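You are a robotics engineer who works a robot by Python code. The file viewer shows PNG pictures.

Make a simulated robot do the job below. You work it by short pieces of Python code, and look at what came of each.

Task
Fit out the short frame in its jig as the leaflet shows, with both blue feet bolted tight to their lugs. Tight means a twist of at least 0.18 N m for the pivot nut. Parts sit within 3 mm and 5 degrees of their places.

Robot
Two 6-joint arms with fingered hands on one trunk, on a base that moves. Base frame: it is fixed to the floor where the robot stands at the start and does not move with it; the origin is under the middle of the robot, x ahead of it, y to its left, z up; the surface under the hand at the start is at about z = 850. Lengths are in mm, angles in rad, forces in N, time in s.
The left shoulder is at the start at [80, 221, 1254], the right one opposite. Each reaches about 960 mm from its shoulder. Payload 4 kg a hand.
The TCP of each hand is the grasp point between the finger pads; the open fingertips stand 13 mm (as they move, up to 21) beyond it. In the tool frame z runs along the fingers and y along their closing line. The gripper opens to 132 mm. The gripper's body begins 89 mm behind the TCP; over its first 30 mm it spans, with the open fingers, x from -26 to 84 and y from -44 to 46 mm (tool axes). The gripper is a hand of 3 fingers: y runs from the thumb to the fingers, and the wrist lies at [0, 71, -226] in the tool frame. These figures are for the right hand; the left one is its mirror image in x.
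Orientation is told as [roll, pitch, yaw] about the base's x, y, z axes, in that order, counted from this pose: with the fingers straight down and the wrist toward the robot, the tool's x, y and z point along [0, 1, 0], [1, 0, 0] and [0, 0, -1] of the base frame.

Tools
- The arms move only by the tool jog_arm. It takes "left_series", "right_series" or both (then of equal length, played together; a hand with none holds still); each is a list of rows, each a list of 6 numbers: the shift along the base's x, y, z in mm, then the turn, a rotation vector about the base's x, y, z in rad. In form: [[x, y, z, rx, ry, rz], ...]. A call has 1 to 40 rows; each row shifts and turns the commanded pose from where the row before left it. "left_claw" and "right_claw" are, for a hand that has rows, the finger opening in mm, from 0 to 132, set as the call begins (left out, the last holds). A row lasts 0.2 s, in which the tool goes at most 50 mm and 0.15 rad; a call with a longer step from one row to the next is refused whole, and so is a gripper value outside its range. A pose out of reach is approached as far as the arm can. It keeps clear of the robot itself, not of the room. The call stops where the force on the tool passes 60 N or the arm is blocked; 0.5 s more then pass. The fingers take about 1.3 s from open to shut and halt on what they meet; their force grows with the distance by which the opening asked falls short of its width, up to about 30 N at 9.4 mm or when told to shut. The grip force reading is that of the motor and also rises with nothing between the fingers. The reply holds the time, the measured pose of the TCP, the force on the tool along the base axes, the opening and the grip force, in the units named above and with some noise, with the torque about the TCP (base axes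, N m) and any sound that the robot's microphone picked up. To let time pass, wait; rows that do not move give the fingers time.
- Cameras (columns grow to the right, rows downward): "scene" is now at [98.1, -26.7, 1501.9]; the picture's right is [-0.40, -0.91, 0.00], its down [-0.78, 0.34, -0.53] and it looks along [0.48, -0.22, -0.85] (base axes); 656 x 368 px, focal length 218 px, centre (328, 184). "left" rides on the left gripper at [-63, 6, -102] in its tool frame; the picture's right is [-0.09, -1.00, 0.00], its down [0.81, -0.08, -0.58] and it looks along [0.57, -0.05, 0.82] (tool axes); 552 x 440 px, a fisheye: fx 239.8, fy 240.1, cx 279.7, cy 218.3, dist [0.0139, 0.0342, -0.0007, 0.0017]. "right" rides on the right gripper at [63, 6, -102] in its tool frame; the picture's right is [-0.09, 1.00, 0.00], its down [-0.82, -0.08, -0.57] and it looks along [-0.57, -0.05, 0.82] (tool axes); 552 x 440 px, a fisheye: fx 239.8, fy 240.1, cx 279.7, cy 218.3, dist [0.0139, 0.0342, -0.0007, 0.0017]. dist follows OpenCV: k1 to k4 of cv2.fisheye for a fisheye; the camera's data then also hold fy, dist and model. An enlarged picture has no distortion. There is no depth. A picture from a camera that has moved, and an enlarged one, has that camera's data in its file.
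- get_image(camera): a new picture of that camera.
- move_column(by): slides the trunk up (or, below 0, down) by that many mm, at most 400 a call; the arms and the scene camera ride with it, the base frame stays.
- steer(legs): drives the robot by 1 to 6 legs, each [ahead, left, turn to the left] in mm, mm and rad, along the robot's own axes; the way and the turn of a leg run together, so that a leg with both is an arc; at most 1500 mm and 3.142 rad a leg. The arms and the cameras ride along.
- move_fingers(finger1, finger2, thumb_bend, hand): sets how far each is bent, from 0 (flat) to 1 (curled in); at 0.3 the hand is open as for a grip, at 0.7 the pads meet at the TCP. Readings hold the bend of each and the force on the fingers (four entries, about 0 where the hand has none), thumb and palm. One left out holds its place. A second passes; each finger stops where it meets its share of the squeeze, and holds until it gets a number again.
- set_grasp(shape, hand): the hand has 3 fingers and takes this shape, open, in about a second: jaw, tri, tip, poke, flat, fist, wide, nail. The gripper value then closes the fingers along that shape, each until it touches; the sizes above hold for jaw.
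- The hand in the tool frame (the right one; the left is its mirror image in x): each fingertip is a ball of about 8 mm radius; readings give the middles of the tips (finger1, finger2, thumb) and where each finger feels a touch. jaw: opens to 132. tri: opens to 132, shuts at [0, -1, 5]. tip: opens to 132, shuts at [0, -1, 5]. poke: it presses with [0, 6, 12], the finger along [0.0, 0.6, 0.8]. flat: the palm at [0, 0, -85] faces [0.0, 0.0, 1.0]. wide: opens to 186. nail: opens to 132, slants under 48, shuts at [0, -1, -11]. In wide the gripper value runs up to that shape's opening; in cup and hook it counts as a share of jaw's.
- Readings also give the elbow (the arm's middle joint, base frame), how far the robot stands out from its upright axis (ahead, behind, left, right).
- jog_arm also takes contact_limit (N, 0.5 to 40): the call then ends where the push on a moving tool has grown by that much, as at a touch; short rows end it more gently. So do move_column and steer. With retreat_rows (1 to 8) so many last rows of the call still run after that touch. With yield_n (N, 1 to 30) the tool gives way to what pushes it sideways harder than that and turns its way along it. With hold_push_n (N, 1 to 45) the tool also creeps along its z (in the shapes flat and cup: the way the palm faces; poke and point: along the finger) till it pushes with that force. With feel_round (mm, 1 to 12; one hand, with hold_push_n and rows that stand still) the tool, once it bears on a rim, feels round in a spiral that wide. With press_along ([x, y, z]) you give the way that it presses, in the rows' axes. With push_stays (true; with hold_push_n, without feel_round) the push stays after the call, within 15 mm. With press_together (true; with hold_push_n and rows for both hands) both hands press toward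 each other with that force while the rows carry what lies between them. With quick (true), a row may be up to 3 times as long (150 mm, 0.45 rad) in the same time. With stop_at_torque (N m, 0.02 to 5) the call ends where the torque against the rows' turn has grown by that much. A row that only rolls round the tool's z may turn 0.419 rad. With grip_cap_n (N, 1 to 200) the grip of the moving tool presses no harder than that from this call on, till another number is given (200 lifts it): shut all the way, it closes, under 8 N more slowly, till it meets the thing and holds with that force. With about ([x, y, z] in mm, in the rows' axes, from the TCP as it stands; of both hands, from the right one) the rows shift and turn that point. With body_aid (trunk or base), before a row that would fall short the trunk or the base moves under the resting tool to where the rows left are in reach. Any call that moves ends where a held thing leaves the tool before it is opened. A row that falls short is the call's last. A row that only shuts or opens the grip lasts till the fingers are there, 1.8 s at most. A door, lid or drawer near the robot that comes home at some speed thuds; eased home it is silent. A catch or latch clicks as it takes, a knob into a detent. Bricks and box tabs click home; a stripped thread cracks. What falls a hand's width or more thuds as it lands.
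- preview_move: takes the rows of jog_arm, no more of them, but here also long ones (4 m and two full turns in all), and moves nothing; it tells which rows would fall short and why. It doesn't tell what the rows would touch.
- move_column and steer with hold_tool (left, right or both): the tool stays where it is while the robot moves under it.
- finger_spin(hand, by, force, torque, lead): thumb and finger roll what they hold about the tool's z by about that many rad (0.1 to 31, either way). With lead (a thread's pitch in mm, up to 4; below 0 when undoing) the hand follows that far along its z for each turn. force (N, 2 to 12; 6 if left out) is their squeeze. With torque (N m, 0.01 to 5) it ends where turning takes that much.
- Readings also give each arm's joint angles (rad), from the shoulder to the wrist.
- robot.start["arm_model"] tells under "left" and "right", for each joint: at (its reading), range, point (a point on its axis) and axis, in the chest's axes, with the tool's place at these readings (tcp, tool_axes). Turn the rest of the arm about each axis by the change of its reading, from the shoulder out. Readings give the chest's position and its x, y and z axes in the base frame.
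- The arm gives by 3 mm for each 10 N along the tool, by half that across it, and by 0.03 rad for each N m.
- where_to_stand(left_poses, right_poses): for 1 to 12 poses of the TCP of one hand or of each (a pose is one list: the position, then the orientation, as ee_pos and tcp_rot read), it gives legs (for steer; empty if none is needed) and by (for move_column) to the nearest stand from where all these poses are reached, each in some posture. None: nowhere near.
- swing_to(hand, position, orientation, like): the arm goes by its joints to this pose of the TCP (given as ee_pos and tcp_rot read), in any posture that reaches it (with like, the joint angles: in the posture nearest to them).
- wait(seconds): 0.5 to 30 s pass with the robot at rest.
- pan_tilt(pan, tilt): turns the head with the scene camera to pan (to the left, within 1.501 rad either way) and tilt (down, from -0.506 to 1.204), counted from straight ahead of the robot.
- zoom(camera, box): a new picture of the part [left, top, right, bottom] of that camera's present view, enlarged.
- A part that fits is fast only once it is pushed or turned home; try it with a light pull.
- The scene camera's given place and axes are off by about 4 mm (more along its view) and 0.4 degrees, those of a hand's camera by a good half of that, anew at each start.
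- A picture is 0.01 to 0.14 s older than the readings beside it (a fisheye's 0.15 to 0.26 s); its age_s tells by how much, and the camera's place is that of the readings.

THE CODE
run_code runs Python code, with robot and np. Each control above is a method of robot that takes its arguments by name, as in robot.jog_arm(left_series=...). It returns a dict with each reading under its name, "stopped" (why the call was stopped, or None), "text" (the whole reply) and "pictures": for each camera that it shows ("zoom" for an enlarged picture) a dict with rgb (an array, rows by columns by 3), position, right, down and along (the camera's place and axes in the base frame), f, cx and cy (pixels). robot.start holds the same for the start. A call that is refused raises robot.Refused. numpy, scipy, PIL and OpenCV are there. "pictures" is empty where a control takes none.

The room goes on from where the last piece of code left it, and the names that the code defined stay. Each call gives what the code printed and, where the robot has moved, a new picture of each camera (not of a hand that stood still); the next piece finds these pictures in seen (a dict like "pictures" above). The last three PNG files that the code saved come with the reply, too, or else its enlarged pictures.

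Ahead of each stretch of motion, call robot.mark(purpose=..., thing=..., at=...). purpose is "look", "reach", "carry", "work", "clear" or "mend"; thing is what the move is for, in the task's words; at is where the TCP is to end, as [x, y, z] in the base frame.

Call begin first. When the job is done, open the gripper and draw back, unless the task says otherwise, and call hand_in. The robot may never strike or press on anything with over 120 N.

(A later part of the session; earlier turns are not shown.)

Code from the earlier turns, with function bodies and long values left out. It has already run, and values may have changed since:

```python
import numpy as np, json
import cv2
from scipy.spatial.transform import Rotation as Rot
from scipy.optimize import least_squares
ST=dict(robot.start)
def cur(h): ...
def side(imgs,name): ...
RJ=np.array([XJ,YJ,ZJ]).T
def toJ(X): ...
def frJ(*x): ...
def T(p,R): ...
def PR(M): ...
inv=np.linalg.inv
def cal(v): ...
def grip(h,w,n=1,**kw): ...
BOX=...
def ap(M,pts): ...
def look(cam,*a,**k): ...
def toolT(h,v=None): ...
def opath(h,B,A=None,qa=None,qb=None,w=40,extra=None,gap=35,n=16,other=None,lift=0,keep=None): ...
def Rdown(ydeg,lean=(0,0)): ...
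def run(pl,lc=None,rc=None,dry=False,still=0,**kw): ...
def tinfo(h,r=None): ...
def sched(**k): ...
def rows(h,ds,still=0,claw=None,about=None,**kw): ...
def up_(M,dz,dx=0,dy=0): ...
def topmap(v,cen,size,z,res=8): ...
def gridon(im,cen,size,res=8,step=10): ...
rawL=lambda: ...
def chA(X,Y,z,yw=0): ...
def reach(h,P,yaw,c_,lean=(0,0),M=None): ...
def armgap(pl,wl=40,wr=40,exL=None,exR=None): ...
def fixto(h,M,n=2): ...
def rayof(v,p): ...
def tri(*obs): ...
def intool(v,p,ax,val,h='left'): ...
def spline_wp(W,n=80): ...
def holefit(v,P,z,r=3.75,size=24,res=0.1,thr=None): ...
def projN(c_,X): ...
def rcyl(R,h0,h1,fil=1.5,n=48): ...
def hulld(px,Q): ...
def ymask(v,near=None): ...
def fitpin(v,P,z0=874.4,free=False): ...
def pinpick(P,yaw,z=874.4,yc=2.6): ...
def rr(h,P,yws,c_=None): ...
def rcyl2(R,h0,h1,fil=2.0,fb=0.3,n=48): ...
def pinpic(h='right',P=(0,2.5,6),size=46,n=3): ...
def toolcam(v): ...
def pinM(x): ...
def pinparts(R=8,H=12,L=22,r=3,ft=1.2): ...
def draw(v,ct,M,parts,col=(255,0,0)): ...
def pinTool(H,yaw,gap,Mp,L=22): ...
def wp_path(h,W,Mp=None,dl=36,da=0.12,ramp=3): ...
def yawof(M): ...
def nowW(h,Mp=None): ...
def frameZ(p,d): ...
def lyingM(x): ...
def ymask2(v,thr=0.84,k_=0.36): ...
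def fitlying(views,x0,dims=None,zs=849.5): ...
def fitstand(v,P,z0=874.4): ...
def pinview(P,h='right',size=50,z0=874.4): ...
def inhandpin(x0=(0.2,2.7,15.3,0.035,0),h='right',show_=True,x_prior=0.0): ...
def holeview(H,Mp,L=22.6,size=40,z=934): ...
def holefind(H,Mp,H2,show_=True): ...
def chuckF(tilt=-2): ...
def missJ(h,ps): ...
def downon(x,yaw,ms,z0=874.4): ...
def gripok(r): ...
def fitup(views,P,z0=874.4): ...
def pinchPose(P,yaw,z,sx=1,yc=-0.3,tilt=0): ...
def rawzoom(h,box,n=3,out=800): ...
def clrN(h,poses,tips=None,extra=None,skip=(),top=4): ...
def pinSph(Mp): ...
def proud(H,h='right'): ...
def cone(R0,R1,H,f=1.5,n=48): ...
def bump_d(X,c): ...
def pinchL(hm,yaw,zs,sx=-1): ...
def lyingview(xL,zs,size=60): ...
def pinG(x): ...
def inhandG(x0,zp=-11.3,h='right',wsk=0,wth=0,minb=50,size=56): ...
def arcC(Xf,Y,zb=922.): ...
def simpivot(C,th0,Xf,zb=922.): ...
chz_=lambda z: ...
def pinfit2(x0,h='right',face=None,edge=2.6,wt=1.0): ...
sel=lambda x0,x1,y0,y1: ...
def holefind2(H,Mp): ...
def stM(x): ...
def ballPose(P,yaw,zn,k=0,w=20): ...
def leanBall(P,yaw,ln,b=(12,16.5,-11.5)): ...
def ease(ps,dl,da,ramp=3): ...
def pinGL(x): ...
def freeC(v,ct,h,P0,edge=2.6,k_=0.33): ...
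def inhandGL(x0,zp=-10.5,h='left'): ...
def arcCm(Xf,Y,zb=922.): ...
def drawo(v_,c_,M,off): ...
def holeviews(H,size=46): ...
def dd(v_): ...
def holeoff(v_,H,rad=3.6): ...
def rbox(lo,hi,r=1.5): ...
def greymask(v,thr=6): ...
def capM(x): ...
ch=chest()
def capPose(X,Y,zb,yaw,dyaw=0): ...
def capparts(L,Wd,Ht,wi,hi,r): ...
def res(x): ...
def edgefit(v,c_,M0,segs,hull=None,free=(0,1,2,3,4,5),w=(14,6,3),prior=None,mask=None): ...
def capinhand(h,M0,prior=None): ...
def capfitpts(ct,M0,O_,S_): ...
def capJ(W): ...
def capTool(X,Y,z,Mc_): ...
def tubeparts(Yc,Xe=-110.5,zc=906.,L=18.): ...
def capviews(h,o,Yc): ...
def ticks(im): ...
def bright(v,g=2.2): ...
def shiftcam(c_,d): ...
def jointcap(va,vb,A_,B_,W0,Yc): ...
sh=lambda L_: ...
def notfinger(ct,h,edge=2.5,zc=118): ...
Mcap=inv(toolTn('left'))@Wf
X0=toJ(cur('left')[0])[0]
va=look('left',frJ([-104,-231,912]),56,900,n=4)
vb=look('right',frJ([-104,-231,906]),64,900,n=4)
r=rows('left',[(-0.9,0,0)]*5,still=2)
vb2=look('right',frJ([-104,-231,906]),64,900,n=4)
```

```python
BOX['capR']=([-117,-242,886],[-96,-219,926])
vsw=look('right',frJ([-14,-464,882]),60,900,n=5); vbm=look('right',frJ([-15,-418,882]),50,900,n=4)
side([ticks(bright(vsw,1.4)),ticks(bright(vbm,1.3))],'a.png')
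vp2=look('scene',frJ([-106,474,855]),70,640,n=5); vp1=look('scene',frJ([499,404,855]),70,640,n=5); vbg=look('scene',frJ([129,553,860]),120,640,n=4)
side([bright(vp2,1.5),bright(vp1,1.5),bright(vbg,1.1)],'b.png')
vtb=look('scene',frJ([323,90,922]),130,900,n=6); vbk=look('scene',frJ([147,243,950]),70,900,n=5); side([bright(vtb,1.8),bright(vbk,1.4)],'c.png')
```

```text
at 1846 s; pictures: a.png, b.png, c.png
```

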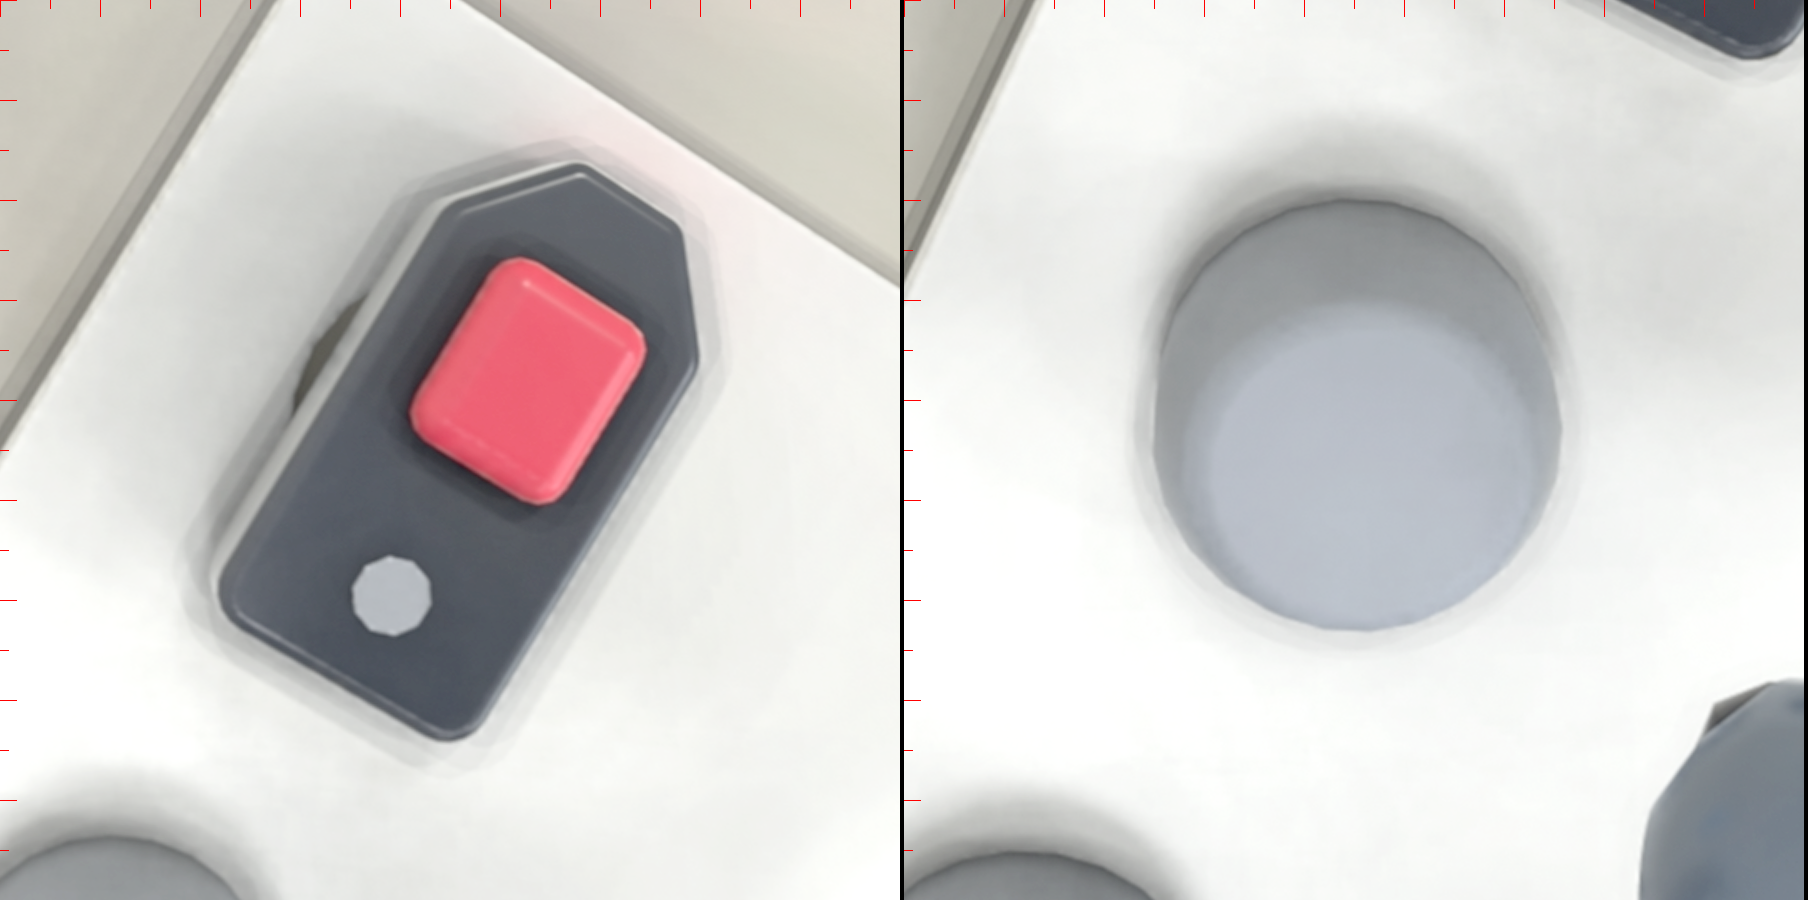

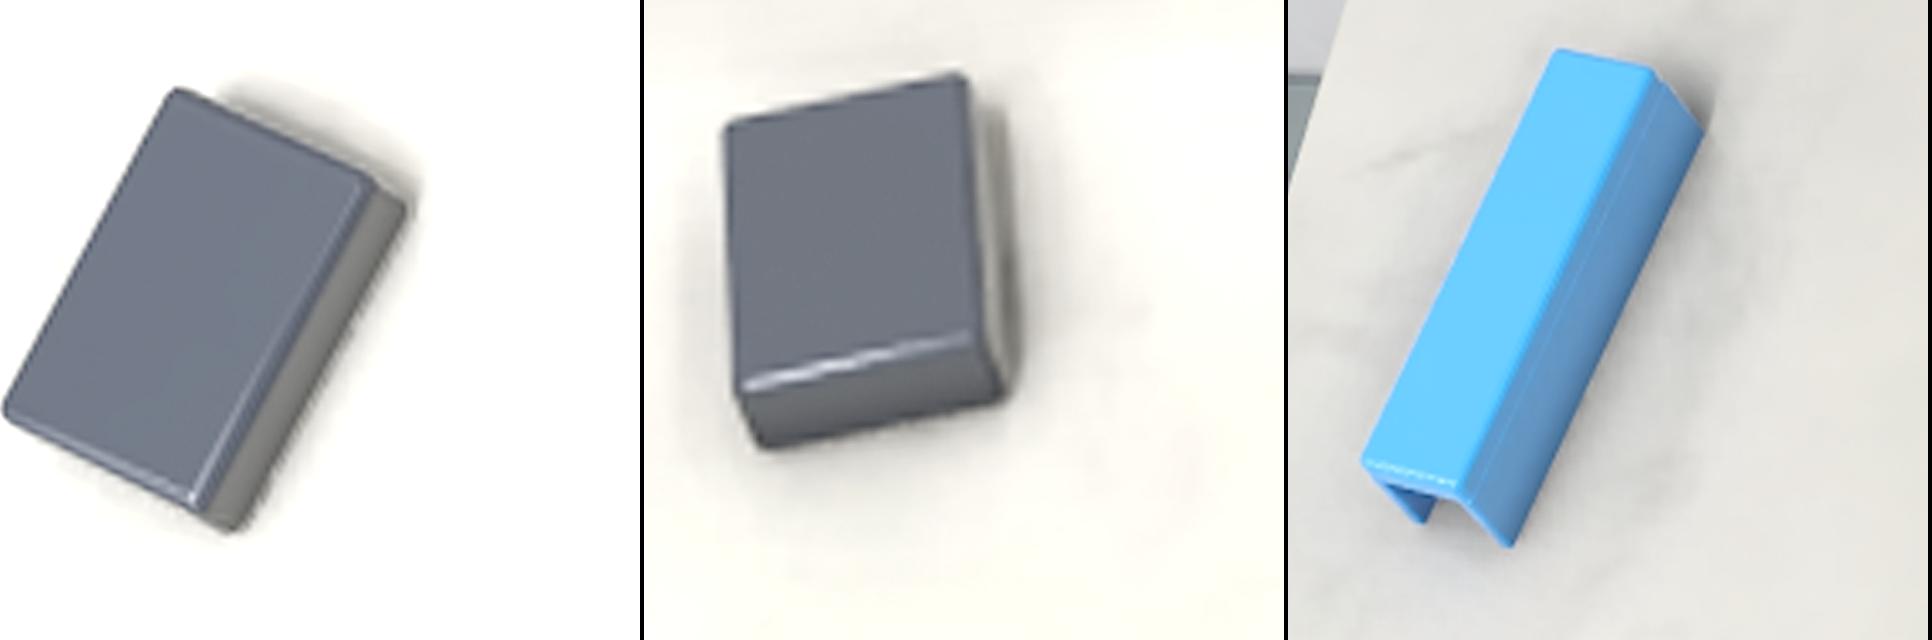

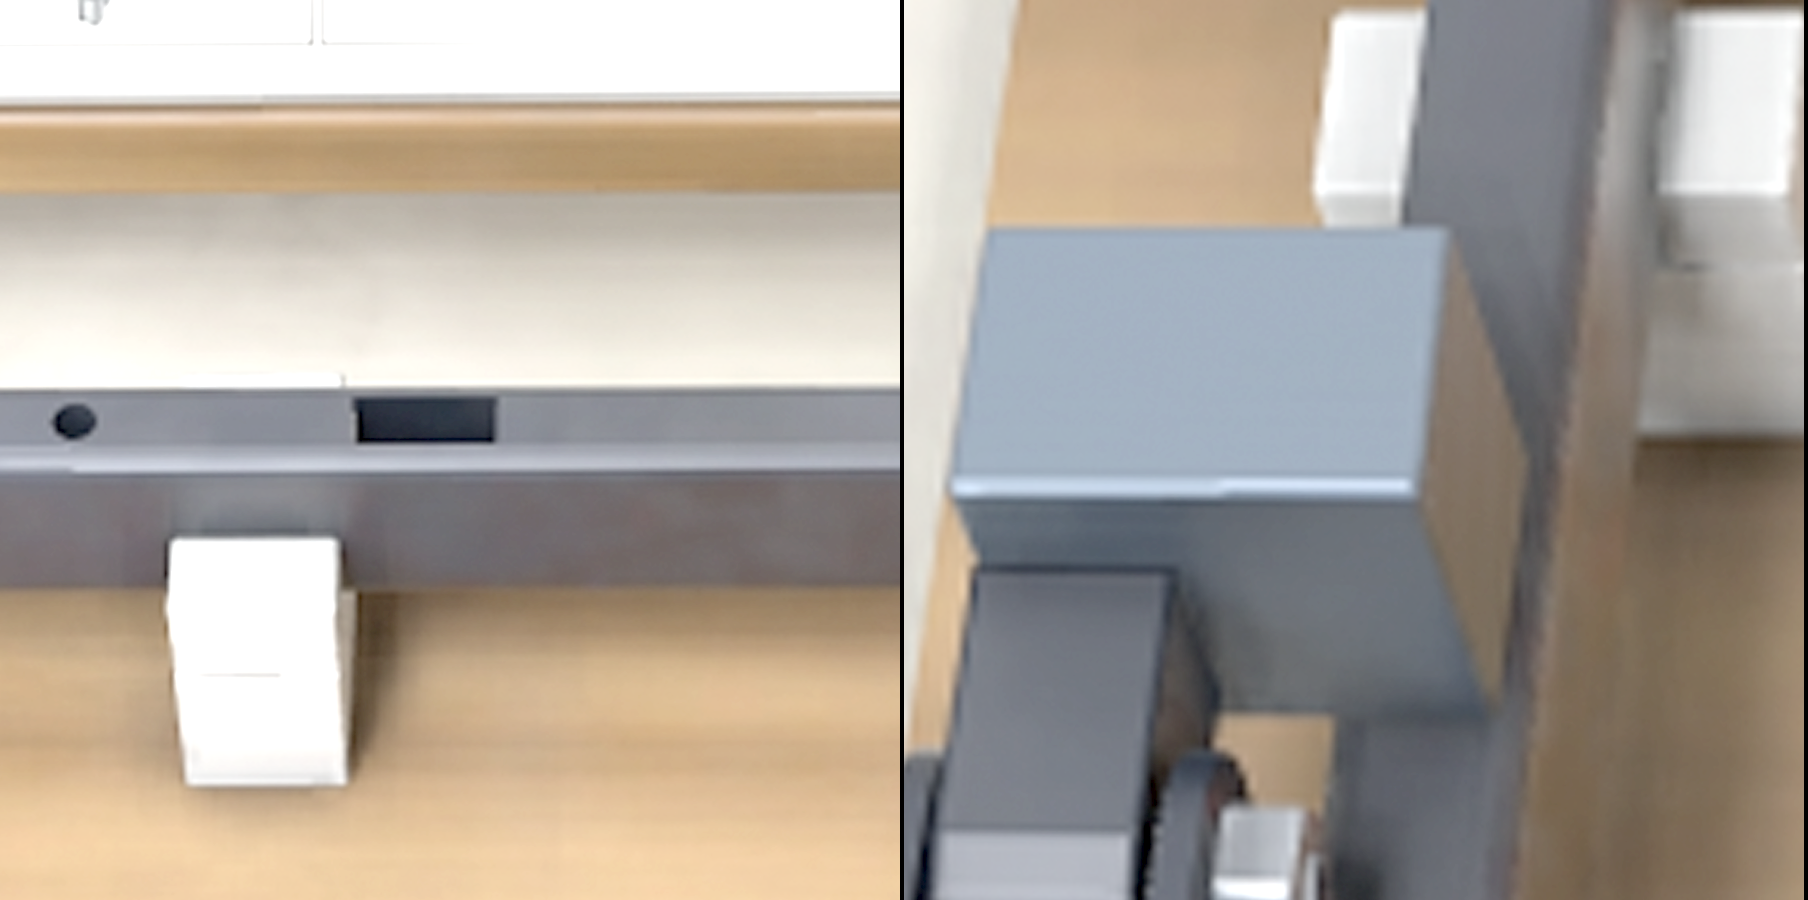

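```python
def tab(c_,L):
    return [(n,round(float(m),2),round(q[6],1)) for n,h,P,yw in L for m,q in [reach(h,P,yw,c_)] if q is not None]
L1=[('p2/165','left',[-106,474,848],165),('p2/255','left',[-106,474,848],255),('p2/75','left',[-106,474,848],75),('bL/90','left',[147,243,953],90),('bL/0','left',[147,243,953],0),('bL/180','left',[147,243,953],180),('bR/180','left',[147,-243,953],180),('bR/0','left',[147,-243,953],0),('bR/90','left',[147,-243,953],90)]
for z in(1410,1466,1530,1580): print(z,tab(chz_(z),L1))
L2=[('p1/102','left',[499,404,848],102),('p1/282','left',[499,404,848],282),('p1/192','left',[499,404,848],192),('bL/180','left',[147,243,953],180),('bL/270','left',[147,243,953],270),('bL/90','left',[147,243,953],90),('bR/180','left',[147,-243,953],180),('bR/0','left',[147,-243,953],0),('gr/260','left',[129,553,850],260),('tC/180','left',[323,0,905],180),('sw/180','right',[-14,-464,873],180),('sw/270','right',[-14,-464,873],270),('ts/180','right',[323,85,921],180),('ts/270','right',[323,85,921],270),('tL/240','right',[323,135,921],240),('tR/220','right',[323,-135,921],220)]
for X,Y,z,yw in((-350,120,1300,-25),(-345,180,1300,-20),(-345,180,1260,-20),(-335,170,1260,0),(-335,190,1230,-10)): print((X,Y,z,yw),tab(chA(X,Y,z,yw),L2))
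```

```text
1410 [('p2/165', 0.17, 2.0), ('p2/255', 0.09, -2.4), ('p2/75', -3.46, 0.7), ('bL/90', 0.04, 1.8), ('bL/0', -6.68, 0.1), ('bL/180', -0.7, -3.0), ('bR/180', 0.52, -2.1), ('bR/0', -2.06, 0.7), ('bR/90', 0.56, 2.2)]
1466 [('p2/165', 0.16, 1.9), ('p2/255', 0.09, -2.3), ('p2/75', -2.21, 0.6), ('bL/90', 0.16, 1.7), ('bL/0', -5.25, 0.1), ('bL/180', -0.56, -3.0), ('bR/180', 0.24, -2.0), ('bR/0', -2.69, 0.7), ('bR/90', 0.31, 2.1)]
1530 [('p2/165', 0.19, 1.8), ('p2/255', 0.12, -2.2), ('p2/75', -0.57, 0.5), ('bL/90', 0.29, 1.6), ('bL/0', -2.3, 0.1), ('bL/180', -0.41, -3.0), ('bR/180', -0.78, -1.8), ('bR/0', -3.58, 0.7), ('bR/90', -0.65, 1.9)]
1580 [('p2/165', 0.23, 1.6), ('p2/255', 0.17, -2.1), ('p2/75', 0.09, 0.5), ('bL/90', 0.41, 1.5), ('bL/0', -0.94, 0.1), ('bL/180', -0.3, -3.0), ('bR/180', -1.77, -1.7), ('bR/0', -4.42, 0.6), ('bR/90', -1.65, 1.8)]
(-350, 120, 1300, -25) [('p1/102', -0.42, 1.4), ('p1/282', -0.6, -1.3), ('p1/192', -0.67, -3.0), ('bL/180', -0.42, -3.0), ('bL/270', -3.8, -1.9), ('bL/90', -2.44, 2.1), ('bR/180', 0.31, -2.2), ('bR/0', -1.29, 1.0), ('gr/260', 0.4, -2.5), ('tC/180', 0.35, -2.6), ('sw/180', 0.38, 2.4), ('sw/270', -4.8, 1.1), ('ts/180', 0.18, -2.8), ('ts/270', -0.16, 1.6), ('tL/240', 0.38, 2.3), ('tR/220', 0.64, 2.4)]
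(-345, 180, 1300, -20) [('p1/102', -0.23, 1.5), ('p1/282', -0.88, -1.2), ('p1/192', 0.05, -3.0), ('bL/180', 0.11, -2.9), ('bL/270', -4.77, -1.7), ('bL/90', -1.31, 2.3), ('bR/180', 0.46, -2.1), ('bR/0', -0.7, 1.0), ('gr/260', 0.31, -2.3), ('tC/180', 0.47, -2.5), ('sw/180', 0.36, 2.3), ('sw/270', -5.07, 1.0), ('ts/180', 0.08, -2.9), ('ts/270', 0.36, 1.8), ('tL/240', 0.63, 2.3), ('tR/220', 0.55, 2.3)]
(-345, 180, 1260, -20) [('p1/102', 0.18, 1.6), ('p1/282', -0.5, -1.3), ('p1/192', 0.03, -3.0), ('bL/180', 0.04, -2.9), ('bL/270', -5.49, -1.9), ('bL/90', -2.15, 2.3), ('bR/180', 0.39, -2.1), ('bR/0', -0.52, 1.1), ('gr/260', 0.2, -2.4), ('tC/180', 0.43, -2.6), ('sw/180', 0.28, 2.4), ('sw/270', -5.95, 1.1), ('ts/180', 0.07, -2.9), ('ts/270', 0.29, 1.8), ('tL/240', 0.55, 2.4), ('tR/220', 0.48, 2.4)]
(-335, 170, 1260, 0) [('p1/102', -1.65, 1.5), ('p1/282', -2.48, -1.2), ('p1/192', 0.13, -2.9), ('bL/180', 0.1, -2.9), ('bL/270', -5.15, -1.9), ('bL/90', -1.45, 2.3), ('bR/180', 0.05, -2.0), ('bR/0', -2.42, 1.0), ('gr/260', 0.17, -2.3), ('tC/180', 0.48, -2.5), ('sw/180', 0.15, 2.3), ('sw/270', -7.12, 0.9), ('ts/180', 0.07, -2.9), ('ts/270', 0.09, 2.0), ('tL/240', 0.36, 2.5), ('tR/220', 0.29, 2.4)]
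(-335, 190, 1230, -10) [('p1/102', -0.22, 1.6), ('p1/282', -1.08, -1.2), ('p1/192', 0.09, -2.9), ('bL/180', -0.23, -2.9), ('bL/270', -6.07, -1.9), ('bL/90', -2.2, 2.4), ('bR/180', 0.4, -2.1), ('bR/0', -1.73, 1.1), ('gr/260', 0.08, -2.4), ('tC/180', 0.46, -2.5), ('sw/180', 0.15, 2.4), ('sw/270', -7.24, 1.0), ('ts/180', 0.04, -3.0), ('ts/270', 0.11, 2.0), ('tL/240', 0.37, 2.5), ('tR/220', 0.31, 2.4)]
at 1846 s; pictures: none, as the robot has not moved
```

```python
print([l for l in ST['text'].split('\n') if 'stands out' in l or 'robot x' in l or 'trunk' in l]); print(toJ([*ST['robot x, y, heading'][:2],850]))
La=[('p1/282','left',[499,404,848],282),('p1up','left',[499,404,890],282)]
Lb=[('bL/180','left',[147,243,953],180),('gr/260','left',[129,553,850],260),('tC/180','left',[323,0,905],180),('sw/180','right',[-14,-464,873],180),('ts/180','right',[323,85,921],180),('ts/270','right',[323,85,921],270),('tL/240','right',[323,135,921],240)]
for X,Y,yw in((-345,180,-30),(-345,200,-35),(-345,220,-35),(-345,200,-45),(-330,200,-30),(-330,220,-40)):
    print((X,Y,yw),[(z,[m for _,m,_ in tab(chA(X,Y,z,yw),La)]) for z in(1270,1300,1330,1360)]); print('    ',[(z,[m for _,m,_ in tab(chA(X,Y,z,yw),Lb)]) for z in(1330,1400)])
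```

```text
['trunk travel left (down, up): [-719.0, 121.0]', 'robot x, y, heading: [48.3, -132.7, -0.145]', 'stands out: [465.0, 290.0, 315.0, 556.0]']
[-408.97   51.01  850.  ]
(-345, 180, -30) [(1270, [0.3, 0.2]), (1300, [0.09, 0.27]), (1330, [-0.28, 0.2]), (1360, [-0.66, -0.15])]
     [(1330, [0.07, 0.36, 0.46, 0.49, 0.09, -0.6, 0.26]), (1400, [0.15, 0.31, 0.54, 0.65, 0.14, -1.31, -0.46])]
(-345, 200, -35) [(1270, [0.23, 0.15]), (1300, [0.31, 0.21]), (1330, [0.15, 0.28]), (1360, [-0.27, 0.25])]
     [(1330, [0.05, 0.33, 0.47, 0.54, 0.06, -1.18, -0.24]), (1400, [0.17, 0.28, 0.55, 0.7, 0.11, -1.89, -0.99])]
(-345, 220, -35) [(1270, [0.22, 0.13]), (1300, [0.29, 0.19]), (1330, [0.14, 0.26]), (1360, [-0.28, 0.24])]
     [(1330, [0.07, 0.3, 0.5, 0.55, 0.02, -1.15, -0.16]), (1400, [0.19, 0.25, 0.58, 0.71, 0.06, -1.86, -0.9])]
(-345, 200, -45) [(1270, [0.2, 0.12]), (1300, [0.27, 0.18]), (1330, [0.34, 0.24]), (1360, [0.3, 0.31])]
     [(1330, [-0.44, 0.33, 0.43, 0.61, -0.34, -2.41, -1.45]), (1400, [0.09, 0.28, 0.5, 0.78, -1.11, -3.12, -2.21])]
(-330, 200, -30) [(1270, [0.21, 0.12]), (1300, [0.29, 0.18]), (1330, [0.2, 0.25]), (1360, [-0.2, 0.29])]
     [(1330, [0.06, 0.3, 0.5, 0.48, 0.06, -0.07, 0.5]), (1400, [0.18, 0.25, 0.58, 0.64, 0.09, -0.77, 0.17])]
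(-330, 220, -40) [(1270, [0.15, 0.07]), (1300, [0.21, 0.12]), (1330, [0.28, 0.18]), (1360, [0.37, 0.25])]
     [(1330, [-0.17, 0.26, 0.49, 0.56, 0.01, -1.29, -0.28]), (1400, [0.12, 0.21, 0.57, 0.72, 0.05, -1.99, -1.02])]
at 1846 s; pictures: none, as the robot has not moved
```

```python
def flatPose(X,Y,zs,yaw,yc=-0.5): Rm=Rdown(yaw); return T(frJ([X,Y,zs])-Rm@[0,yc,-1.3],Rm)
Mg=flatPose(-105.8,474,849.5,255); Mh=up_(Mg,32); m,qb=reach('left',None,255,ch,M=up_(Mg,70)); print(m,qb)
p1,Rl=cur('left'); psL=ease([(p1,Rl)]+opath('left',PR(up_(Mg,70)),A=(p1+RJ@[-3,0,48],Rl),qb=np.array(qb),w=37,gap=50,lift=50)+[PR(Mh)],40,0.145,3)
tipsL37=[[-12,26,-10.5],[12,26,-10.5],[0,-27,-12]]
print(len(psL),[toJ(p).round().tolist() for p,_ in psL[::3]]); clrN('left',psL[3:],tipsL37); print(min(armgap(sched(left=(psL,0),right=([cur('right')],0))))); run({'left':psL},dry=True)
```

```text
0.1 [0.58, -0.36, 0.0, 2.16, -0.46, -1.27, -2.4]
33 [[-105.0, -231.0, 892.0], [-106.0, -226.0, 944.0], [-84.0, -163.0, 980.0], [-57.0, -92.0, 1005.0], [-27.0, -12.0, 1019.0], [-1.0, 78.0, 1027.0], [12.0, 175.0, 1027.0], [2.0, 272.0, 1013.0], [-28.0, 352.0, 981.0], [-68.0, 420.0, 946.0], [-106.0, 474.0, 910.0]]
 clear left [('capR', (20.1, 0, 58)), ('bar2', (23.7, 0, 53)), ('tubeR', (24.1, 0, 58)), ('table', (29.1, 29, 53))]
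30
 left: 32 rows, ik err 0.0000, margins [0.76 0.09 0.15 2.39 0.12 0.37], end q [ 0.6  -0.37  0.    2.06 -0.47 -1.17 -2.36], elbow zmin 1090
every row is in reach
at 1846 s; pictures: scene
```

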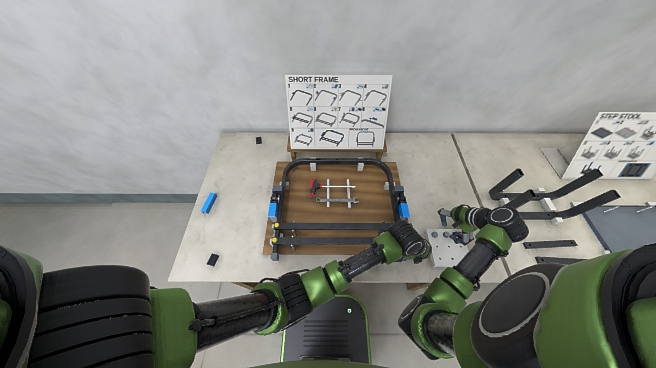

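```python
robot.mark(purpose="clear", thing="right grey end cap", at=(p1+RJ@[-3,0,48]).round(1).tolist())
r=grip('left',37,1)
robot.mark(purpose="reach", thing="black pad", at=Mg[:3,3].round(1).tolist())
r=run({'left':psL},still=3); tinfo('left',r); ms=missJ('left',psL)
vpa=look('left',frJ([-106,474,855]),70,900,n=4); side([ticks(bright(vpa,1.6)),gridon(topmap(vpa,(-106,474),56,859.5,16),(-106,474),56,16,5)],'a.png')
```

```text
t=1847.8 stop=None
 left J[-105.0, -231.1, 892.6] F(J)[-0.0, -0.5, -0.4] T(J)[0.03, -0.02, 0.0] w 37.6 gf 0.1 q [-1.1, 0.29, 1.4, 0.32, -1.11, 2.6]
  >> stops so far: 1
  tips [[-11.3, 25.5, -10.8], [12.0, 25.8, -11.2], [-0.3, -28.1, -12.7]] forces [0.0, 0.0, 0.0, 0.0, 0.0, 0.0]
 left: 32 rows, ik err 0.0000, margins [0.76 0.09 0.15 2.39 0.12 0.38], end q [ 0.59 -0.37  0.    2.05 -0.47 -1.16 -2.35], elbow zmin 1091
t=1854.9 stop=None
 left J[-109.9, 475.5, 882.3] F(J)[-0.6, 0.0, -0.1] T(J)[0.02, 0.0, 0.01] w 37.7 gf 0.1 q [0.6, -0.38, 2.07, -0.47, -1.16, -2.36]
  >> stops so far: 1
  left J [-109.9  475.5  882.3]  miss(J) [-4.   2.   2.1] rot miss [-1. -4.  5.]
  tipsJ [[-127.6, 453.5, 893.0], [-105.1, 447.3, 893.5], [-103.3, 502.5, 895.0]] TCP [-110.1  475.3  882.3]
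   [] tips [[-11.3, 25.5, -10.8], [12.0, 25.8, -11.2], [-0.3, -28.1, -12.7]] F [0.0, 0.1, 0.0, 0.0, 0.1, 0.1]
at 1855 s; pictures: scene, left, a.png
```

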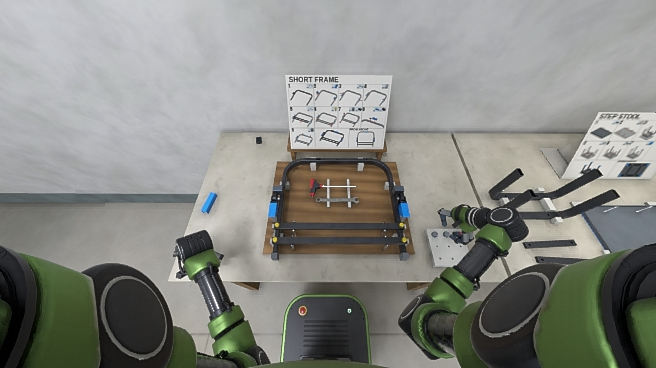

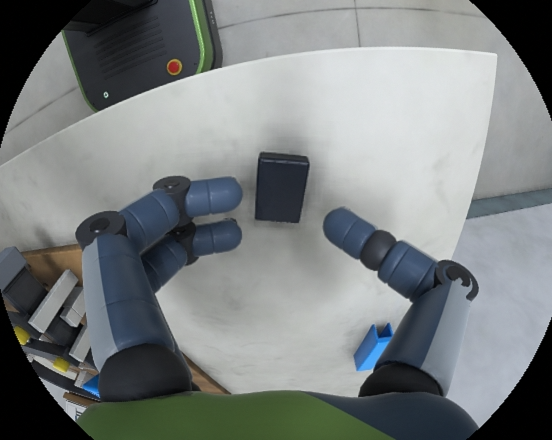

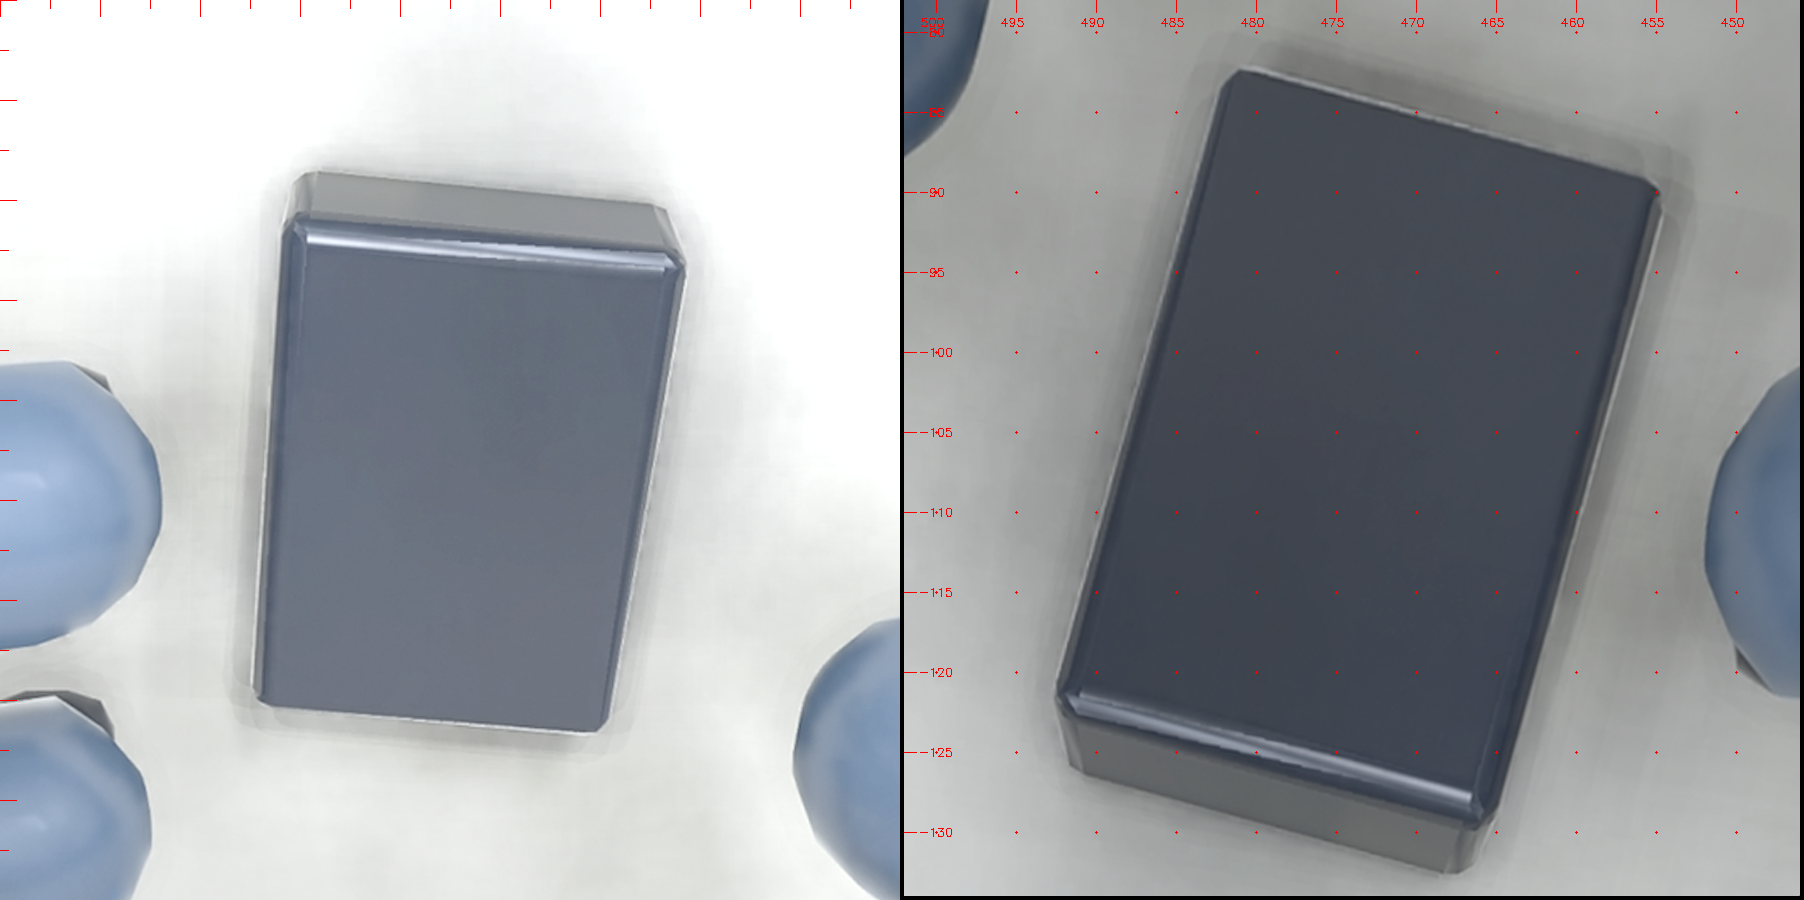

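```python
def padhull(L,Wd,Ht,r=1.6):
    P=rbox([-L/2,-Wd/2,-r],[L/2,Wd/2,Ht],r); P[:,2]=np.maximum(P[:,2],0); return np.unique(P.round(4),axis=0)
def flatM(x,z=849.5): return T(frJ([x[0],x[1],z]),RJ@Rot.from_rotvec([0,0,x[2]]).as_matrix())
SP=np.array([(320,171),(490,188),(655,205),(297,179),(668,212),(678,238),(686,268),(650,490),(612,712),(595,734),(430,721),(275,708),(253,685),(266,470),(283,232),(288,205)],float); c_=cal(vpa)
def res(x):
    M=flatM(x); L,Wd,Ht=x[3:6]; a,b_2=projN(c_,ap(M,[[-L/2,-10,Ht-1.6],[-L/2,10,Ht-1.6]])); n_=np.array([a[1]-b_2[1],b_2[0]-a[0]]); n_/=np.linalg.norm(n_)
    return np.r_[hulld(projN(c_,ap(M,padhull(L,Wd,Ht))),SP),0.5*(np.array([(315,215),(660,249)])-a)@n_]
s=least_squares(res,[-106,474,-0.26,41,27,10]); xq=s.x; print(xq.round(2),np.degrees(xq[2]).round(1),np.sqrt(np.mean(s.fun**2)))
PH=padhull(*xq[3:6]); side([draw(vpa,c_,flatM(xq),[PH])],'a.png')
```

```text
[-106.73  473.75   -0.26   41.53   27.     12.93] -15.0 7.53622800686133
at 1855 s; pictures: a.png
```

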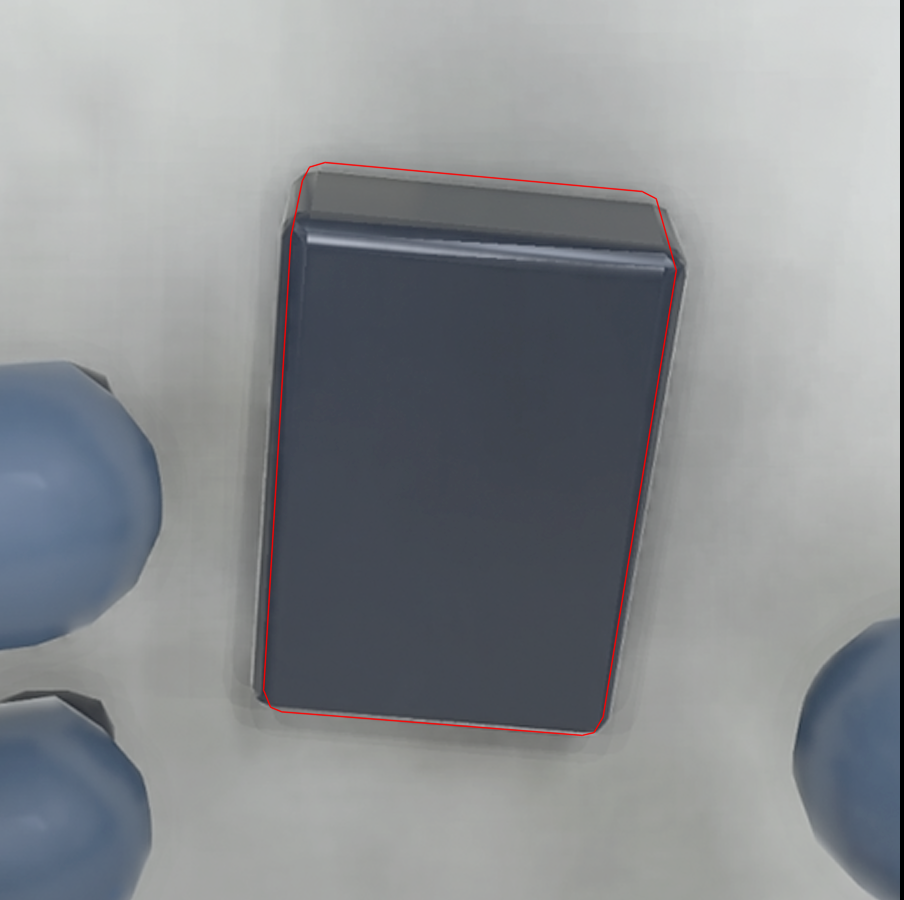

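```python
def padhull(L,Wd,Ht,r=1.6):
    P=rbox([-L/2,-Wd/2,-r],[L/2,Wd/2,Ht],r); P[:,2]=np.maximum(P[:,2],0); return P
s=least_squares(res,[-106,474,-0.26,41,27,10]); xq=s.x; print(xq.round(2),np.degrees(xq[2]).round(1),np.sqrt(np.mean(s.fun**2)))
PH=padhull(*xq[3:6]); side([draw(vpa,c_,flatM(xq),[PH])],'a.png')
```

```text
[-105.67  473.56   -0.27   41.99   28.96   10.85] -15.4 0.49184403947610855
at 1855 s; pictures: a.png
```

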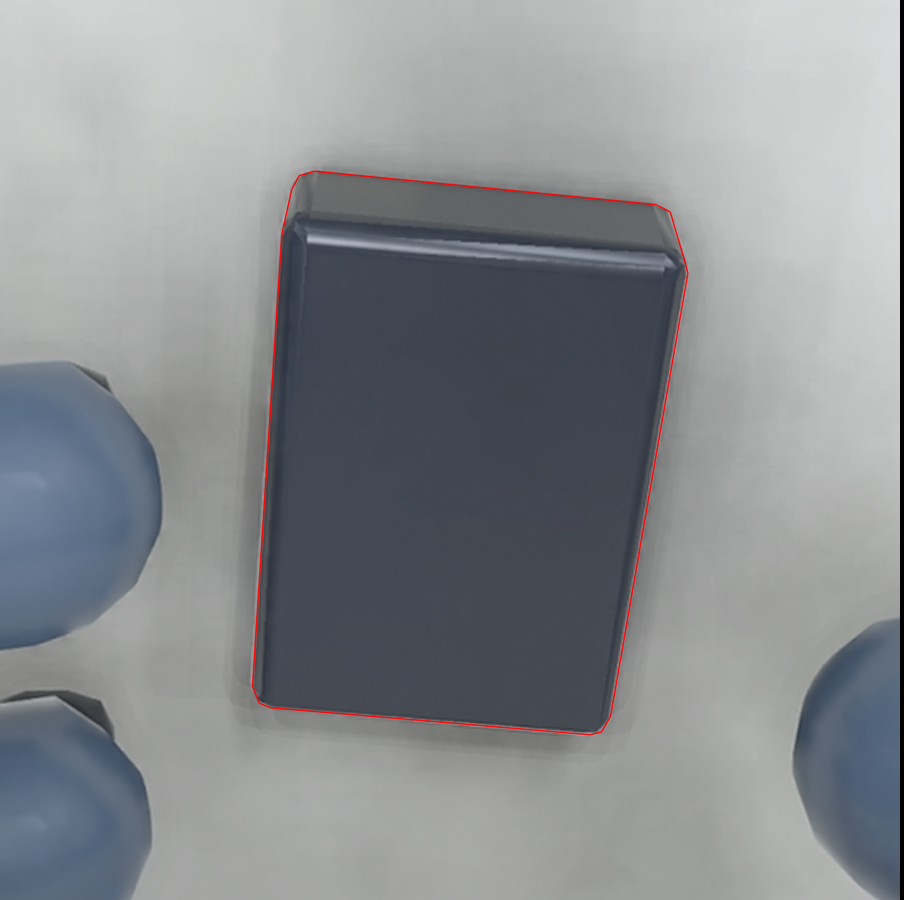

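```python
Mg=flatPose(xq[0],xq[1],849.5,270+np.degrees(xq[2]),yc=-0.8); e,rv=fixto('left',Mg); d=e+0.6*ms*[1,1,0]; dz=d[2]+4
r=rows('left',[(d[0]*.35,d[1]*.35,dz*.12,*(rv/2)),(d[0]*.4,d[1]*.4,dz*.25,*(rv/2)),(d[0]*.25,d[1]*.25,dz*.28),(0,0,dz*.22),(0,0,dz*.13)],still=3); tinfo('left',r)
def padsee(h,W0,free=(0,1,5),w=(25,8,3),size=66,inhand=False):
    Mt=toolT(h); v=look(h,ap(W0,[[0,0,8]])[0],size,900,n=4); Mt=toolT(h,v); ct=toolcam(v)
    M,Q,e=edgefit(v,ct,inv(Mt)@W0,[],PH,free=free,w=w,mask=notfinger(ct,h,1.5)); W=Mt@M
    print(' pad in tool',M[:3,3].round(2),'turn in tool',np.degrees(Rot.from_matrix(M[:3,:3]@np.diag([1,-1,-1])).as_rotvec()).round(1),'J',toJ(W[:3,3]).round(1),'err',round(e,2)); o=draw(v,ct,M,[PH])
    for p in Q: cv2.circle(o,(int(p[0]),int(p[1])),2,(0,255,0),-1)
    return M,W,v,o
Mpad,Wp,v,o=padsee('left',flatM(xq)); side([o],'a.png')
```

```text
to go [  4.2  -2.6 -34.1] [ -1.   3. -10.]
t=1856.6 stop=None
 left J[-106.0, 474.6, 852.4] F(J)[0.3, 0.1, 0.9] T(J)[0.01, 0.01, 0.0] w 37.7 gf 0.1 q [0.6, -0.38, 1.98, -0.49, -1.09, -2.32]
  >> stops so far: 1
  tipsJ [[-123.8, 452.5, 862.4], [-101.4, 446.0, 862.9], [-99.1, 501.3, 864.4]] TCP [-106.2  474.1  851.7]
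   [] tips [[-11.3, 25.5, -10.8], [12.0, 25.8, -11.2], [-0.3, -28.1, -12.7]] F [0.0, 0.0, 0.0, 0.0, 0.0, 0.0]
 pad in tool [1.83 0.04 2.18] turn in tool [-0.  -0.1 -0.1] J [-104.4  473.6  849.5] err 0.79
at 1857 s; pictures: scene, left, a.png
```

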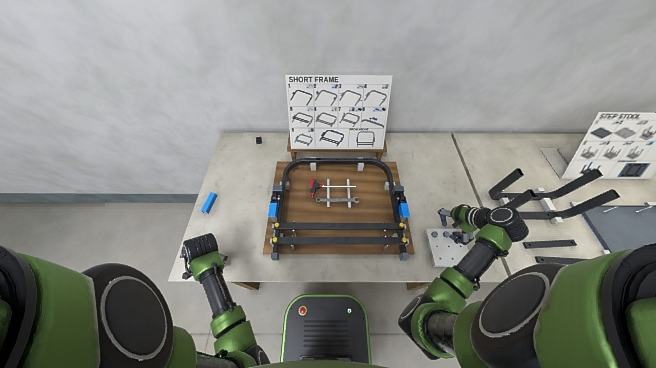

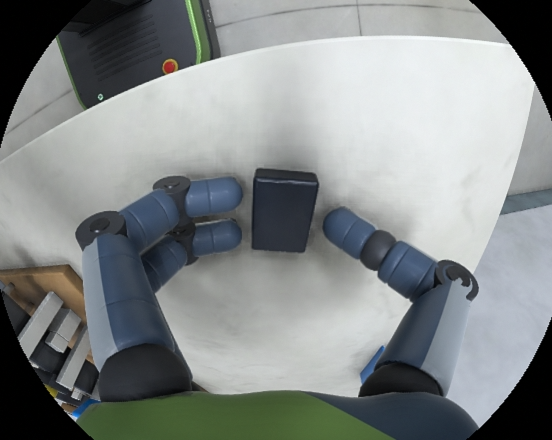

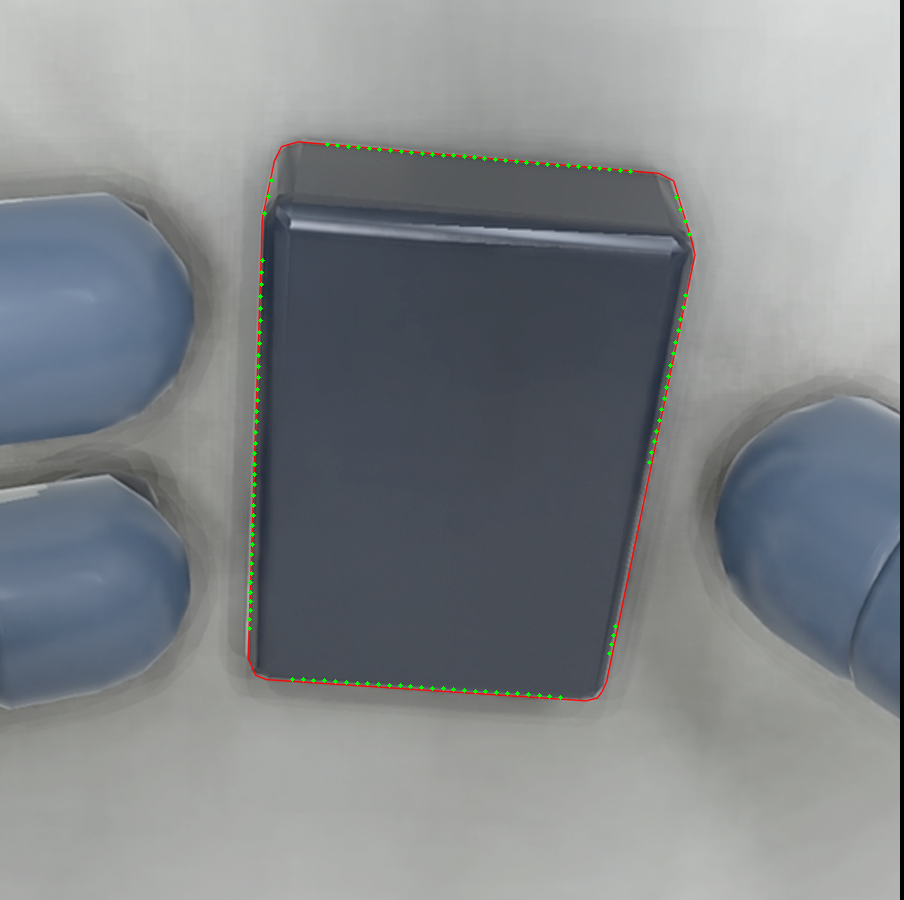

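```python
r=rows('left',[(1.4,-0.9,-1.2)]+[(0,0,-1.3)]*5,contact_limit=3); tinfo('left',r)
r=grip('left',0,3,grip_cap_n=14,hold_push_n=3); tinfo('left',r)
Mpad,Wp,v,o=padsee('left',Wp,free=(0,1,3,5)); side([o],'a.png')
```

```text
t=1858.3 stop=stopped in row 6 (left hand): the force on the tool changed by as much as was asked; the commanded pose now lies on the row's line, as far along as the tool got
 left J[-104.5, 473.6, 849.4] F(J)[-0.1, 0.1, 2.5] T(J)[0.1, -0.02, 0.02] w 37.1 gf 0.1 q [0.59, -0.37, 1.97, -0.5, -1.08, -2.3]
  >> stops so far: 1 | stopped in row 6 (left hand): the force on the tool changed by as much as was asked; the commanded pose now lies on the row's line, as far along as the tool got
  tipsJ [[-122.5, 451.6, 859.7], [-100.1, 445.2, 860.2], [-97.8, 500.4, 861.8]] TCP [-104.9  473.3  849. ]
   ['left_touch: [-, -, [-0.3, -26.8, -1.2]]'] tips [[-11.3, 25.5, -10.8], [12.0, 25.8, -11.2], [-0.3, -28.1, -12.7]] F [0.1, 0.0, 0.1, 0.1, 2.5, 0.0]
t=1860.6 stop=None
 left J[-105.5, 472.6, 846.7] F(J)[1.1, 1.3, 3.2] T(J)[-0.01, -0.01, 0.01] w 26.0 gf 14.2 q [0.59, -0.37, 1.96, -0.5, -1.08, -2.3]
  >> stops so far: 1
  tips [[-10.6, 20.1, -10.8], [12.2, 20.4, -11.3], [-0.9, -20.6, -12.6]] forces [6.1, 6.2, 0.1, 0.0, 14.2, 0.0]
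  tipsJ [[-120.8, 455.9, 857.4], [-98.9, 449.6, 857.9], [-100.7, 492.6, 859.2]] TCP [-105.3  472.5  846.6]
   ['left_touch: [[-11.7, 14.4, -11.5], [12.2, 14.3, -12.7], [-0.2, -15.7, -13.0]]'] tips [[-10.6, 20.1, -10.8], [12.2, 20.4, -11.3], [-0.9, -20.6, -12.6]] F [6.1, 6.2, 0.1, 0.0, 14.2, 0.0]
 pad in tool [ 0.2   0.03 -2.92] turn in tool [-0.7 -0.1  0.6] J [-105.1  472.4  849.5] err 0.59
at 1861 s; pictures: scene, left, a.png
```

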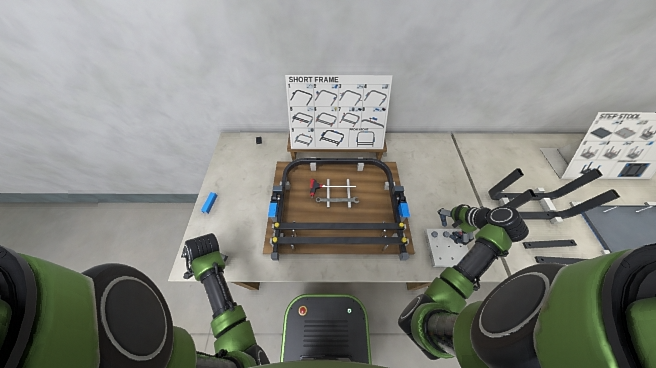

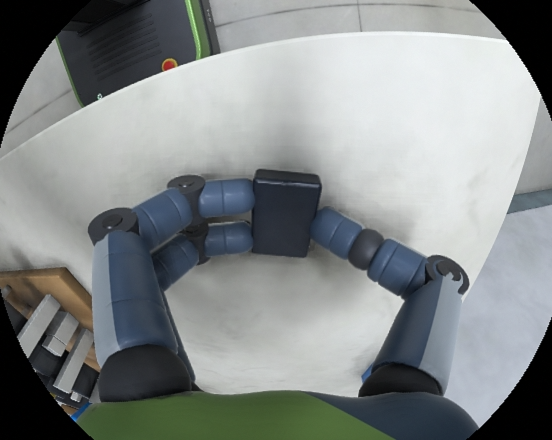

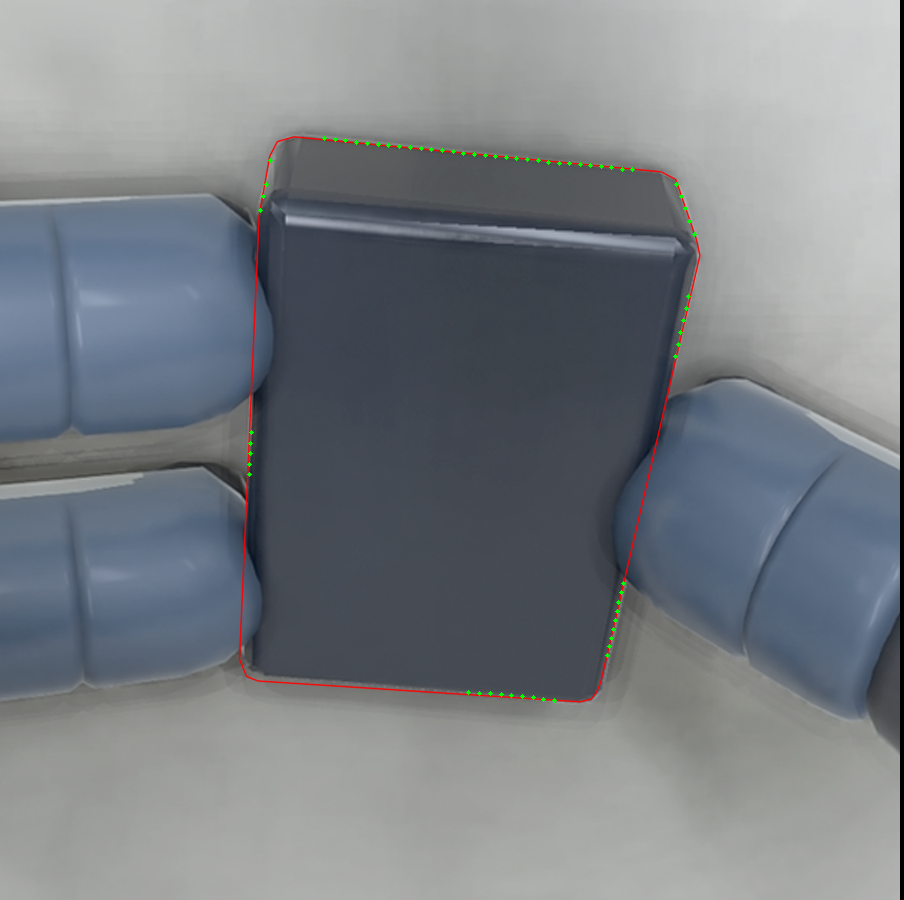

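```python
robot.mark(purpose="carry", thing="black pad", at=frJ([147.5,-243,952]).tolist())
r=rows('left',[(0,0,3),(0,0,7),(0,0,9),(0,0,6)],still=3); tinfo('left',r)
Mpad,Wp,v,o=padsee('left',toolT('left')@Mpad,free=(0,1,2,3,4,5),w=(14,6,3)); side([ticks(o),ticks(bright(v,1.6))],'a.png')
```

```text
t=1862.1 stop=None
 left J[-106.2, 472.2, 870.0] F(J)[-0.7, -0.9, 0.0] T(J)[-0.03, -0.03, 0.02] w 25.6 gf 14.0 q [0.59, -0.38, 2.04, -0.48, -1.14, -2.34]
  >> stops so far: 1
  tipsJ [[-121.4, 455.7, 881.0], [-99.4, 449.3, 881.6], [-101.3, 492.4, 882.8]] TCP [-105.8  472.2  870.2]
   ['left_touch: [[-10.7, 14.7, -10.2], [12.0, 13.8, -11.5], [-0.3, -14.7, -13.9]]'] tips [[-10.6, 20.1, -10.8], [12.2, 20.4, -11.3], [-0.9, -20.6, -12.6]] F [5.7, 5.7, 0.1, 0.1, 11.5, 0.1]
 pad in tool [ 0.45 -0.46 -1.94] turn in tool [ 1.4 -0.1  0.2] J [-105.3  472.6  872.2] err 0.17
at 1862 s; pictures: scene, left, a.png
```

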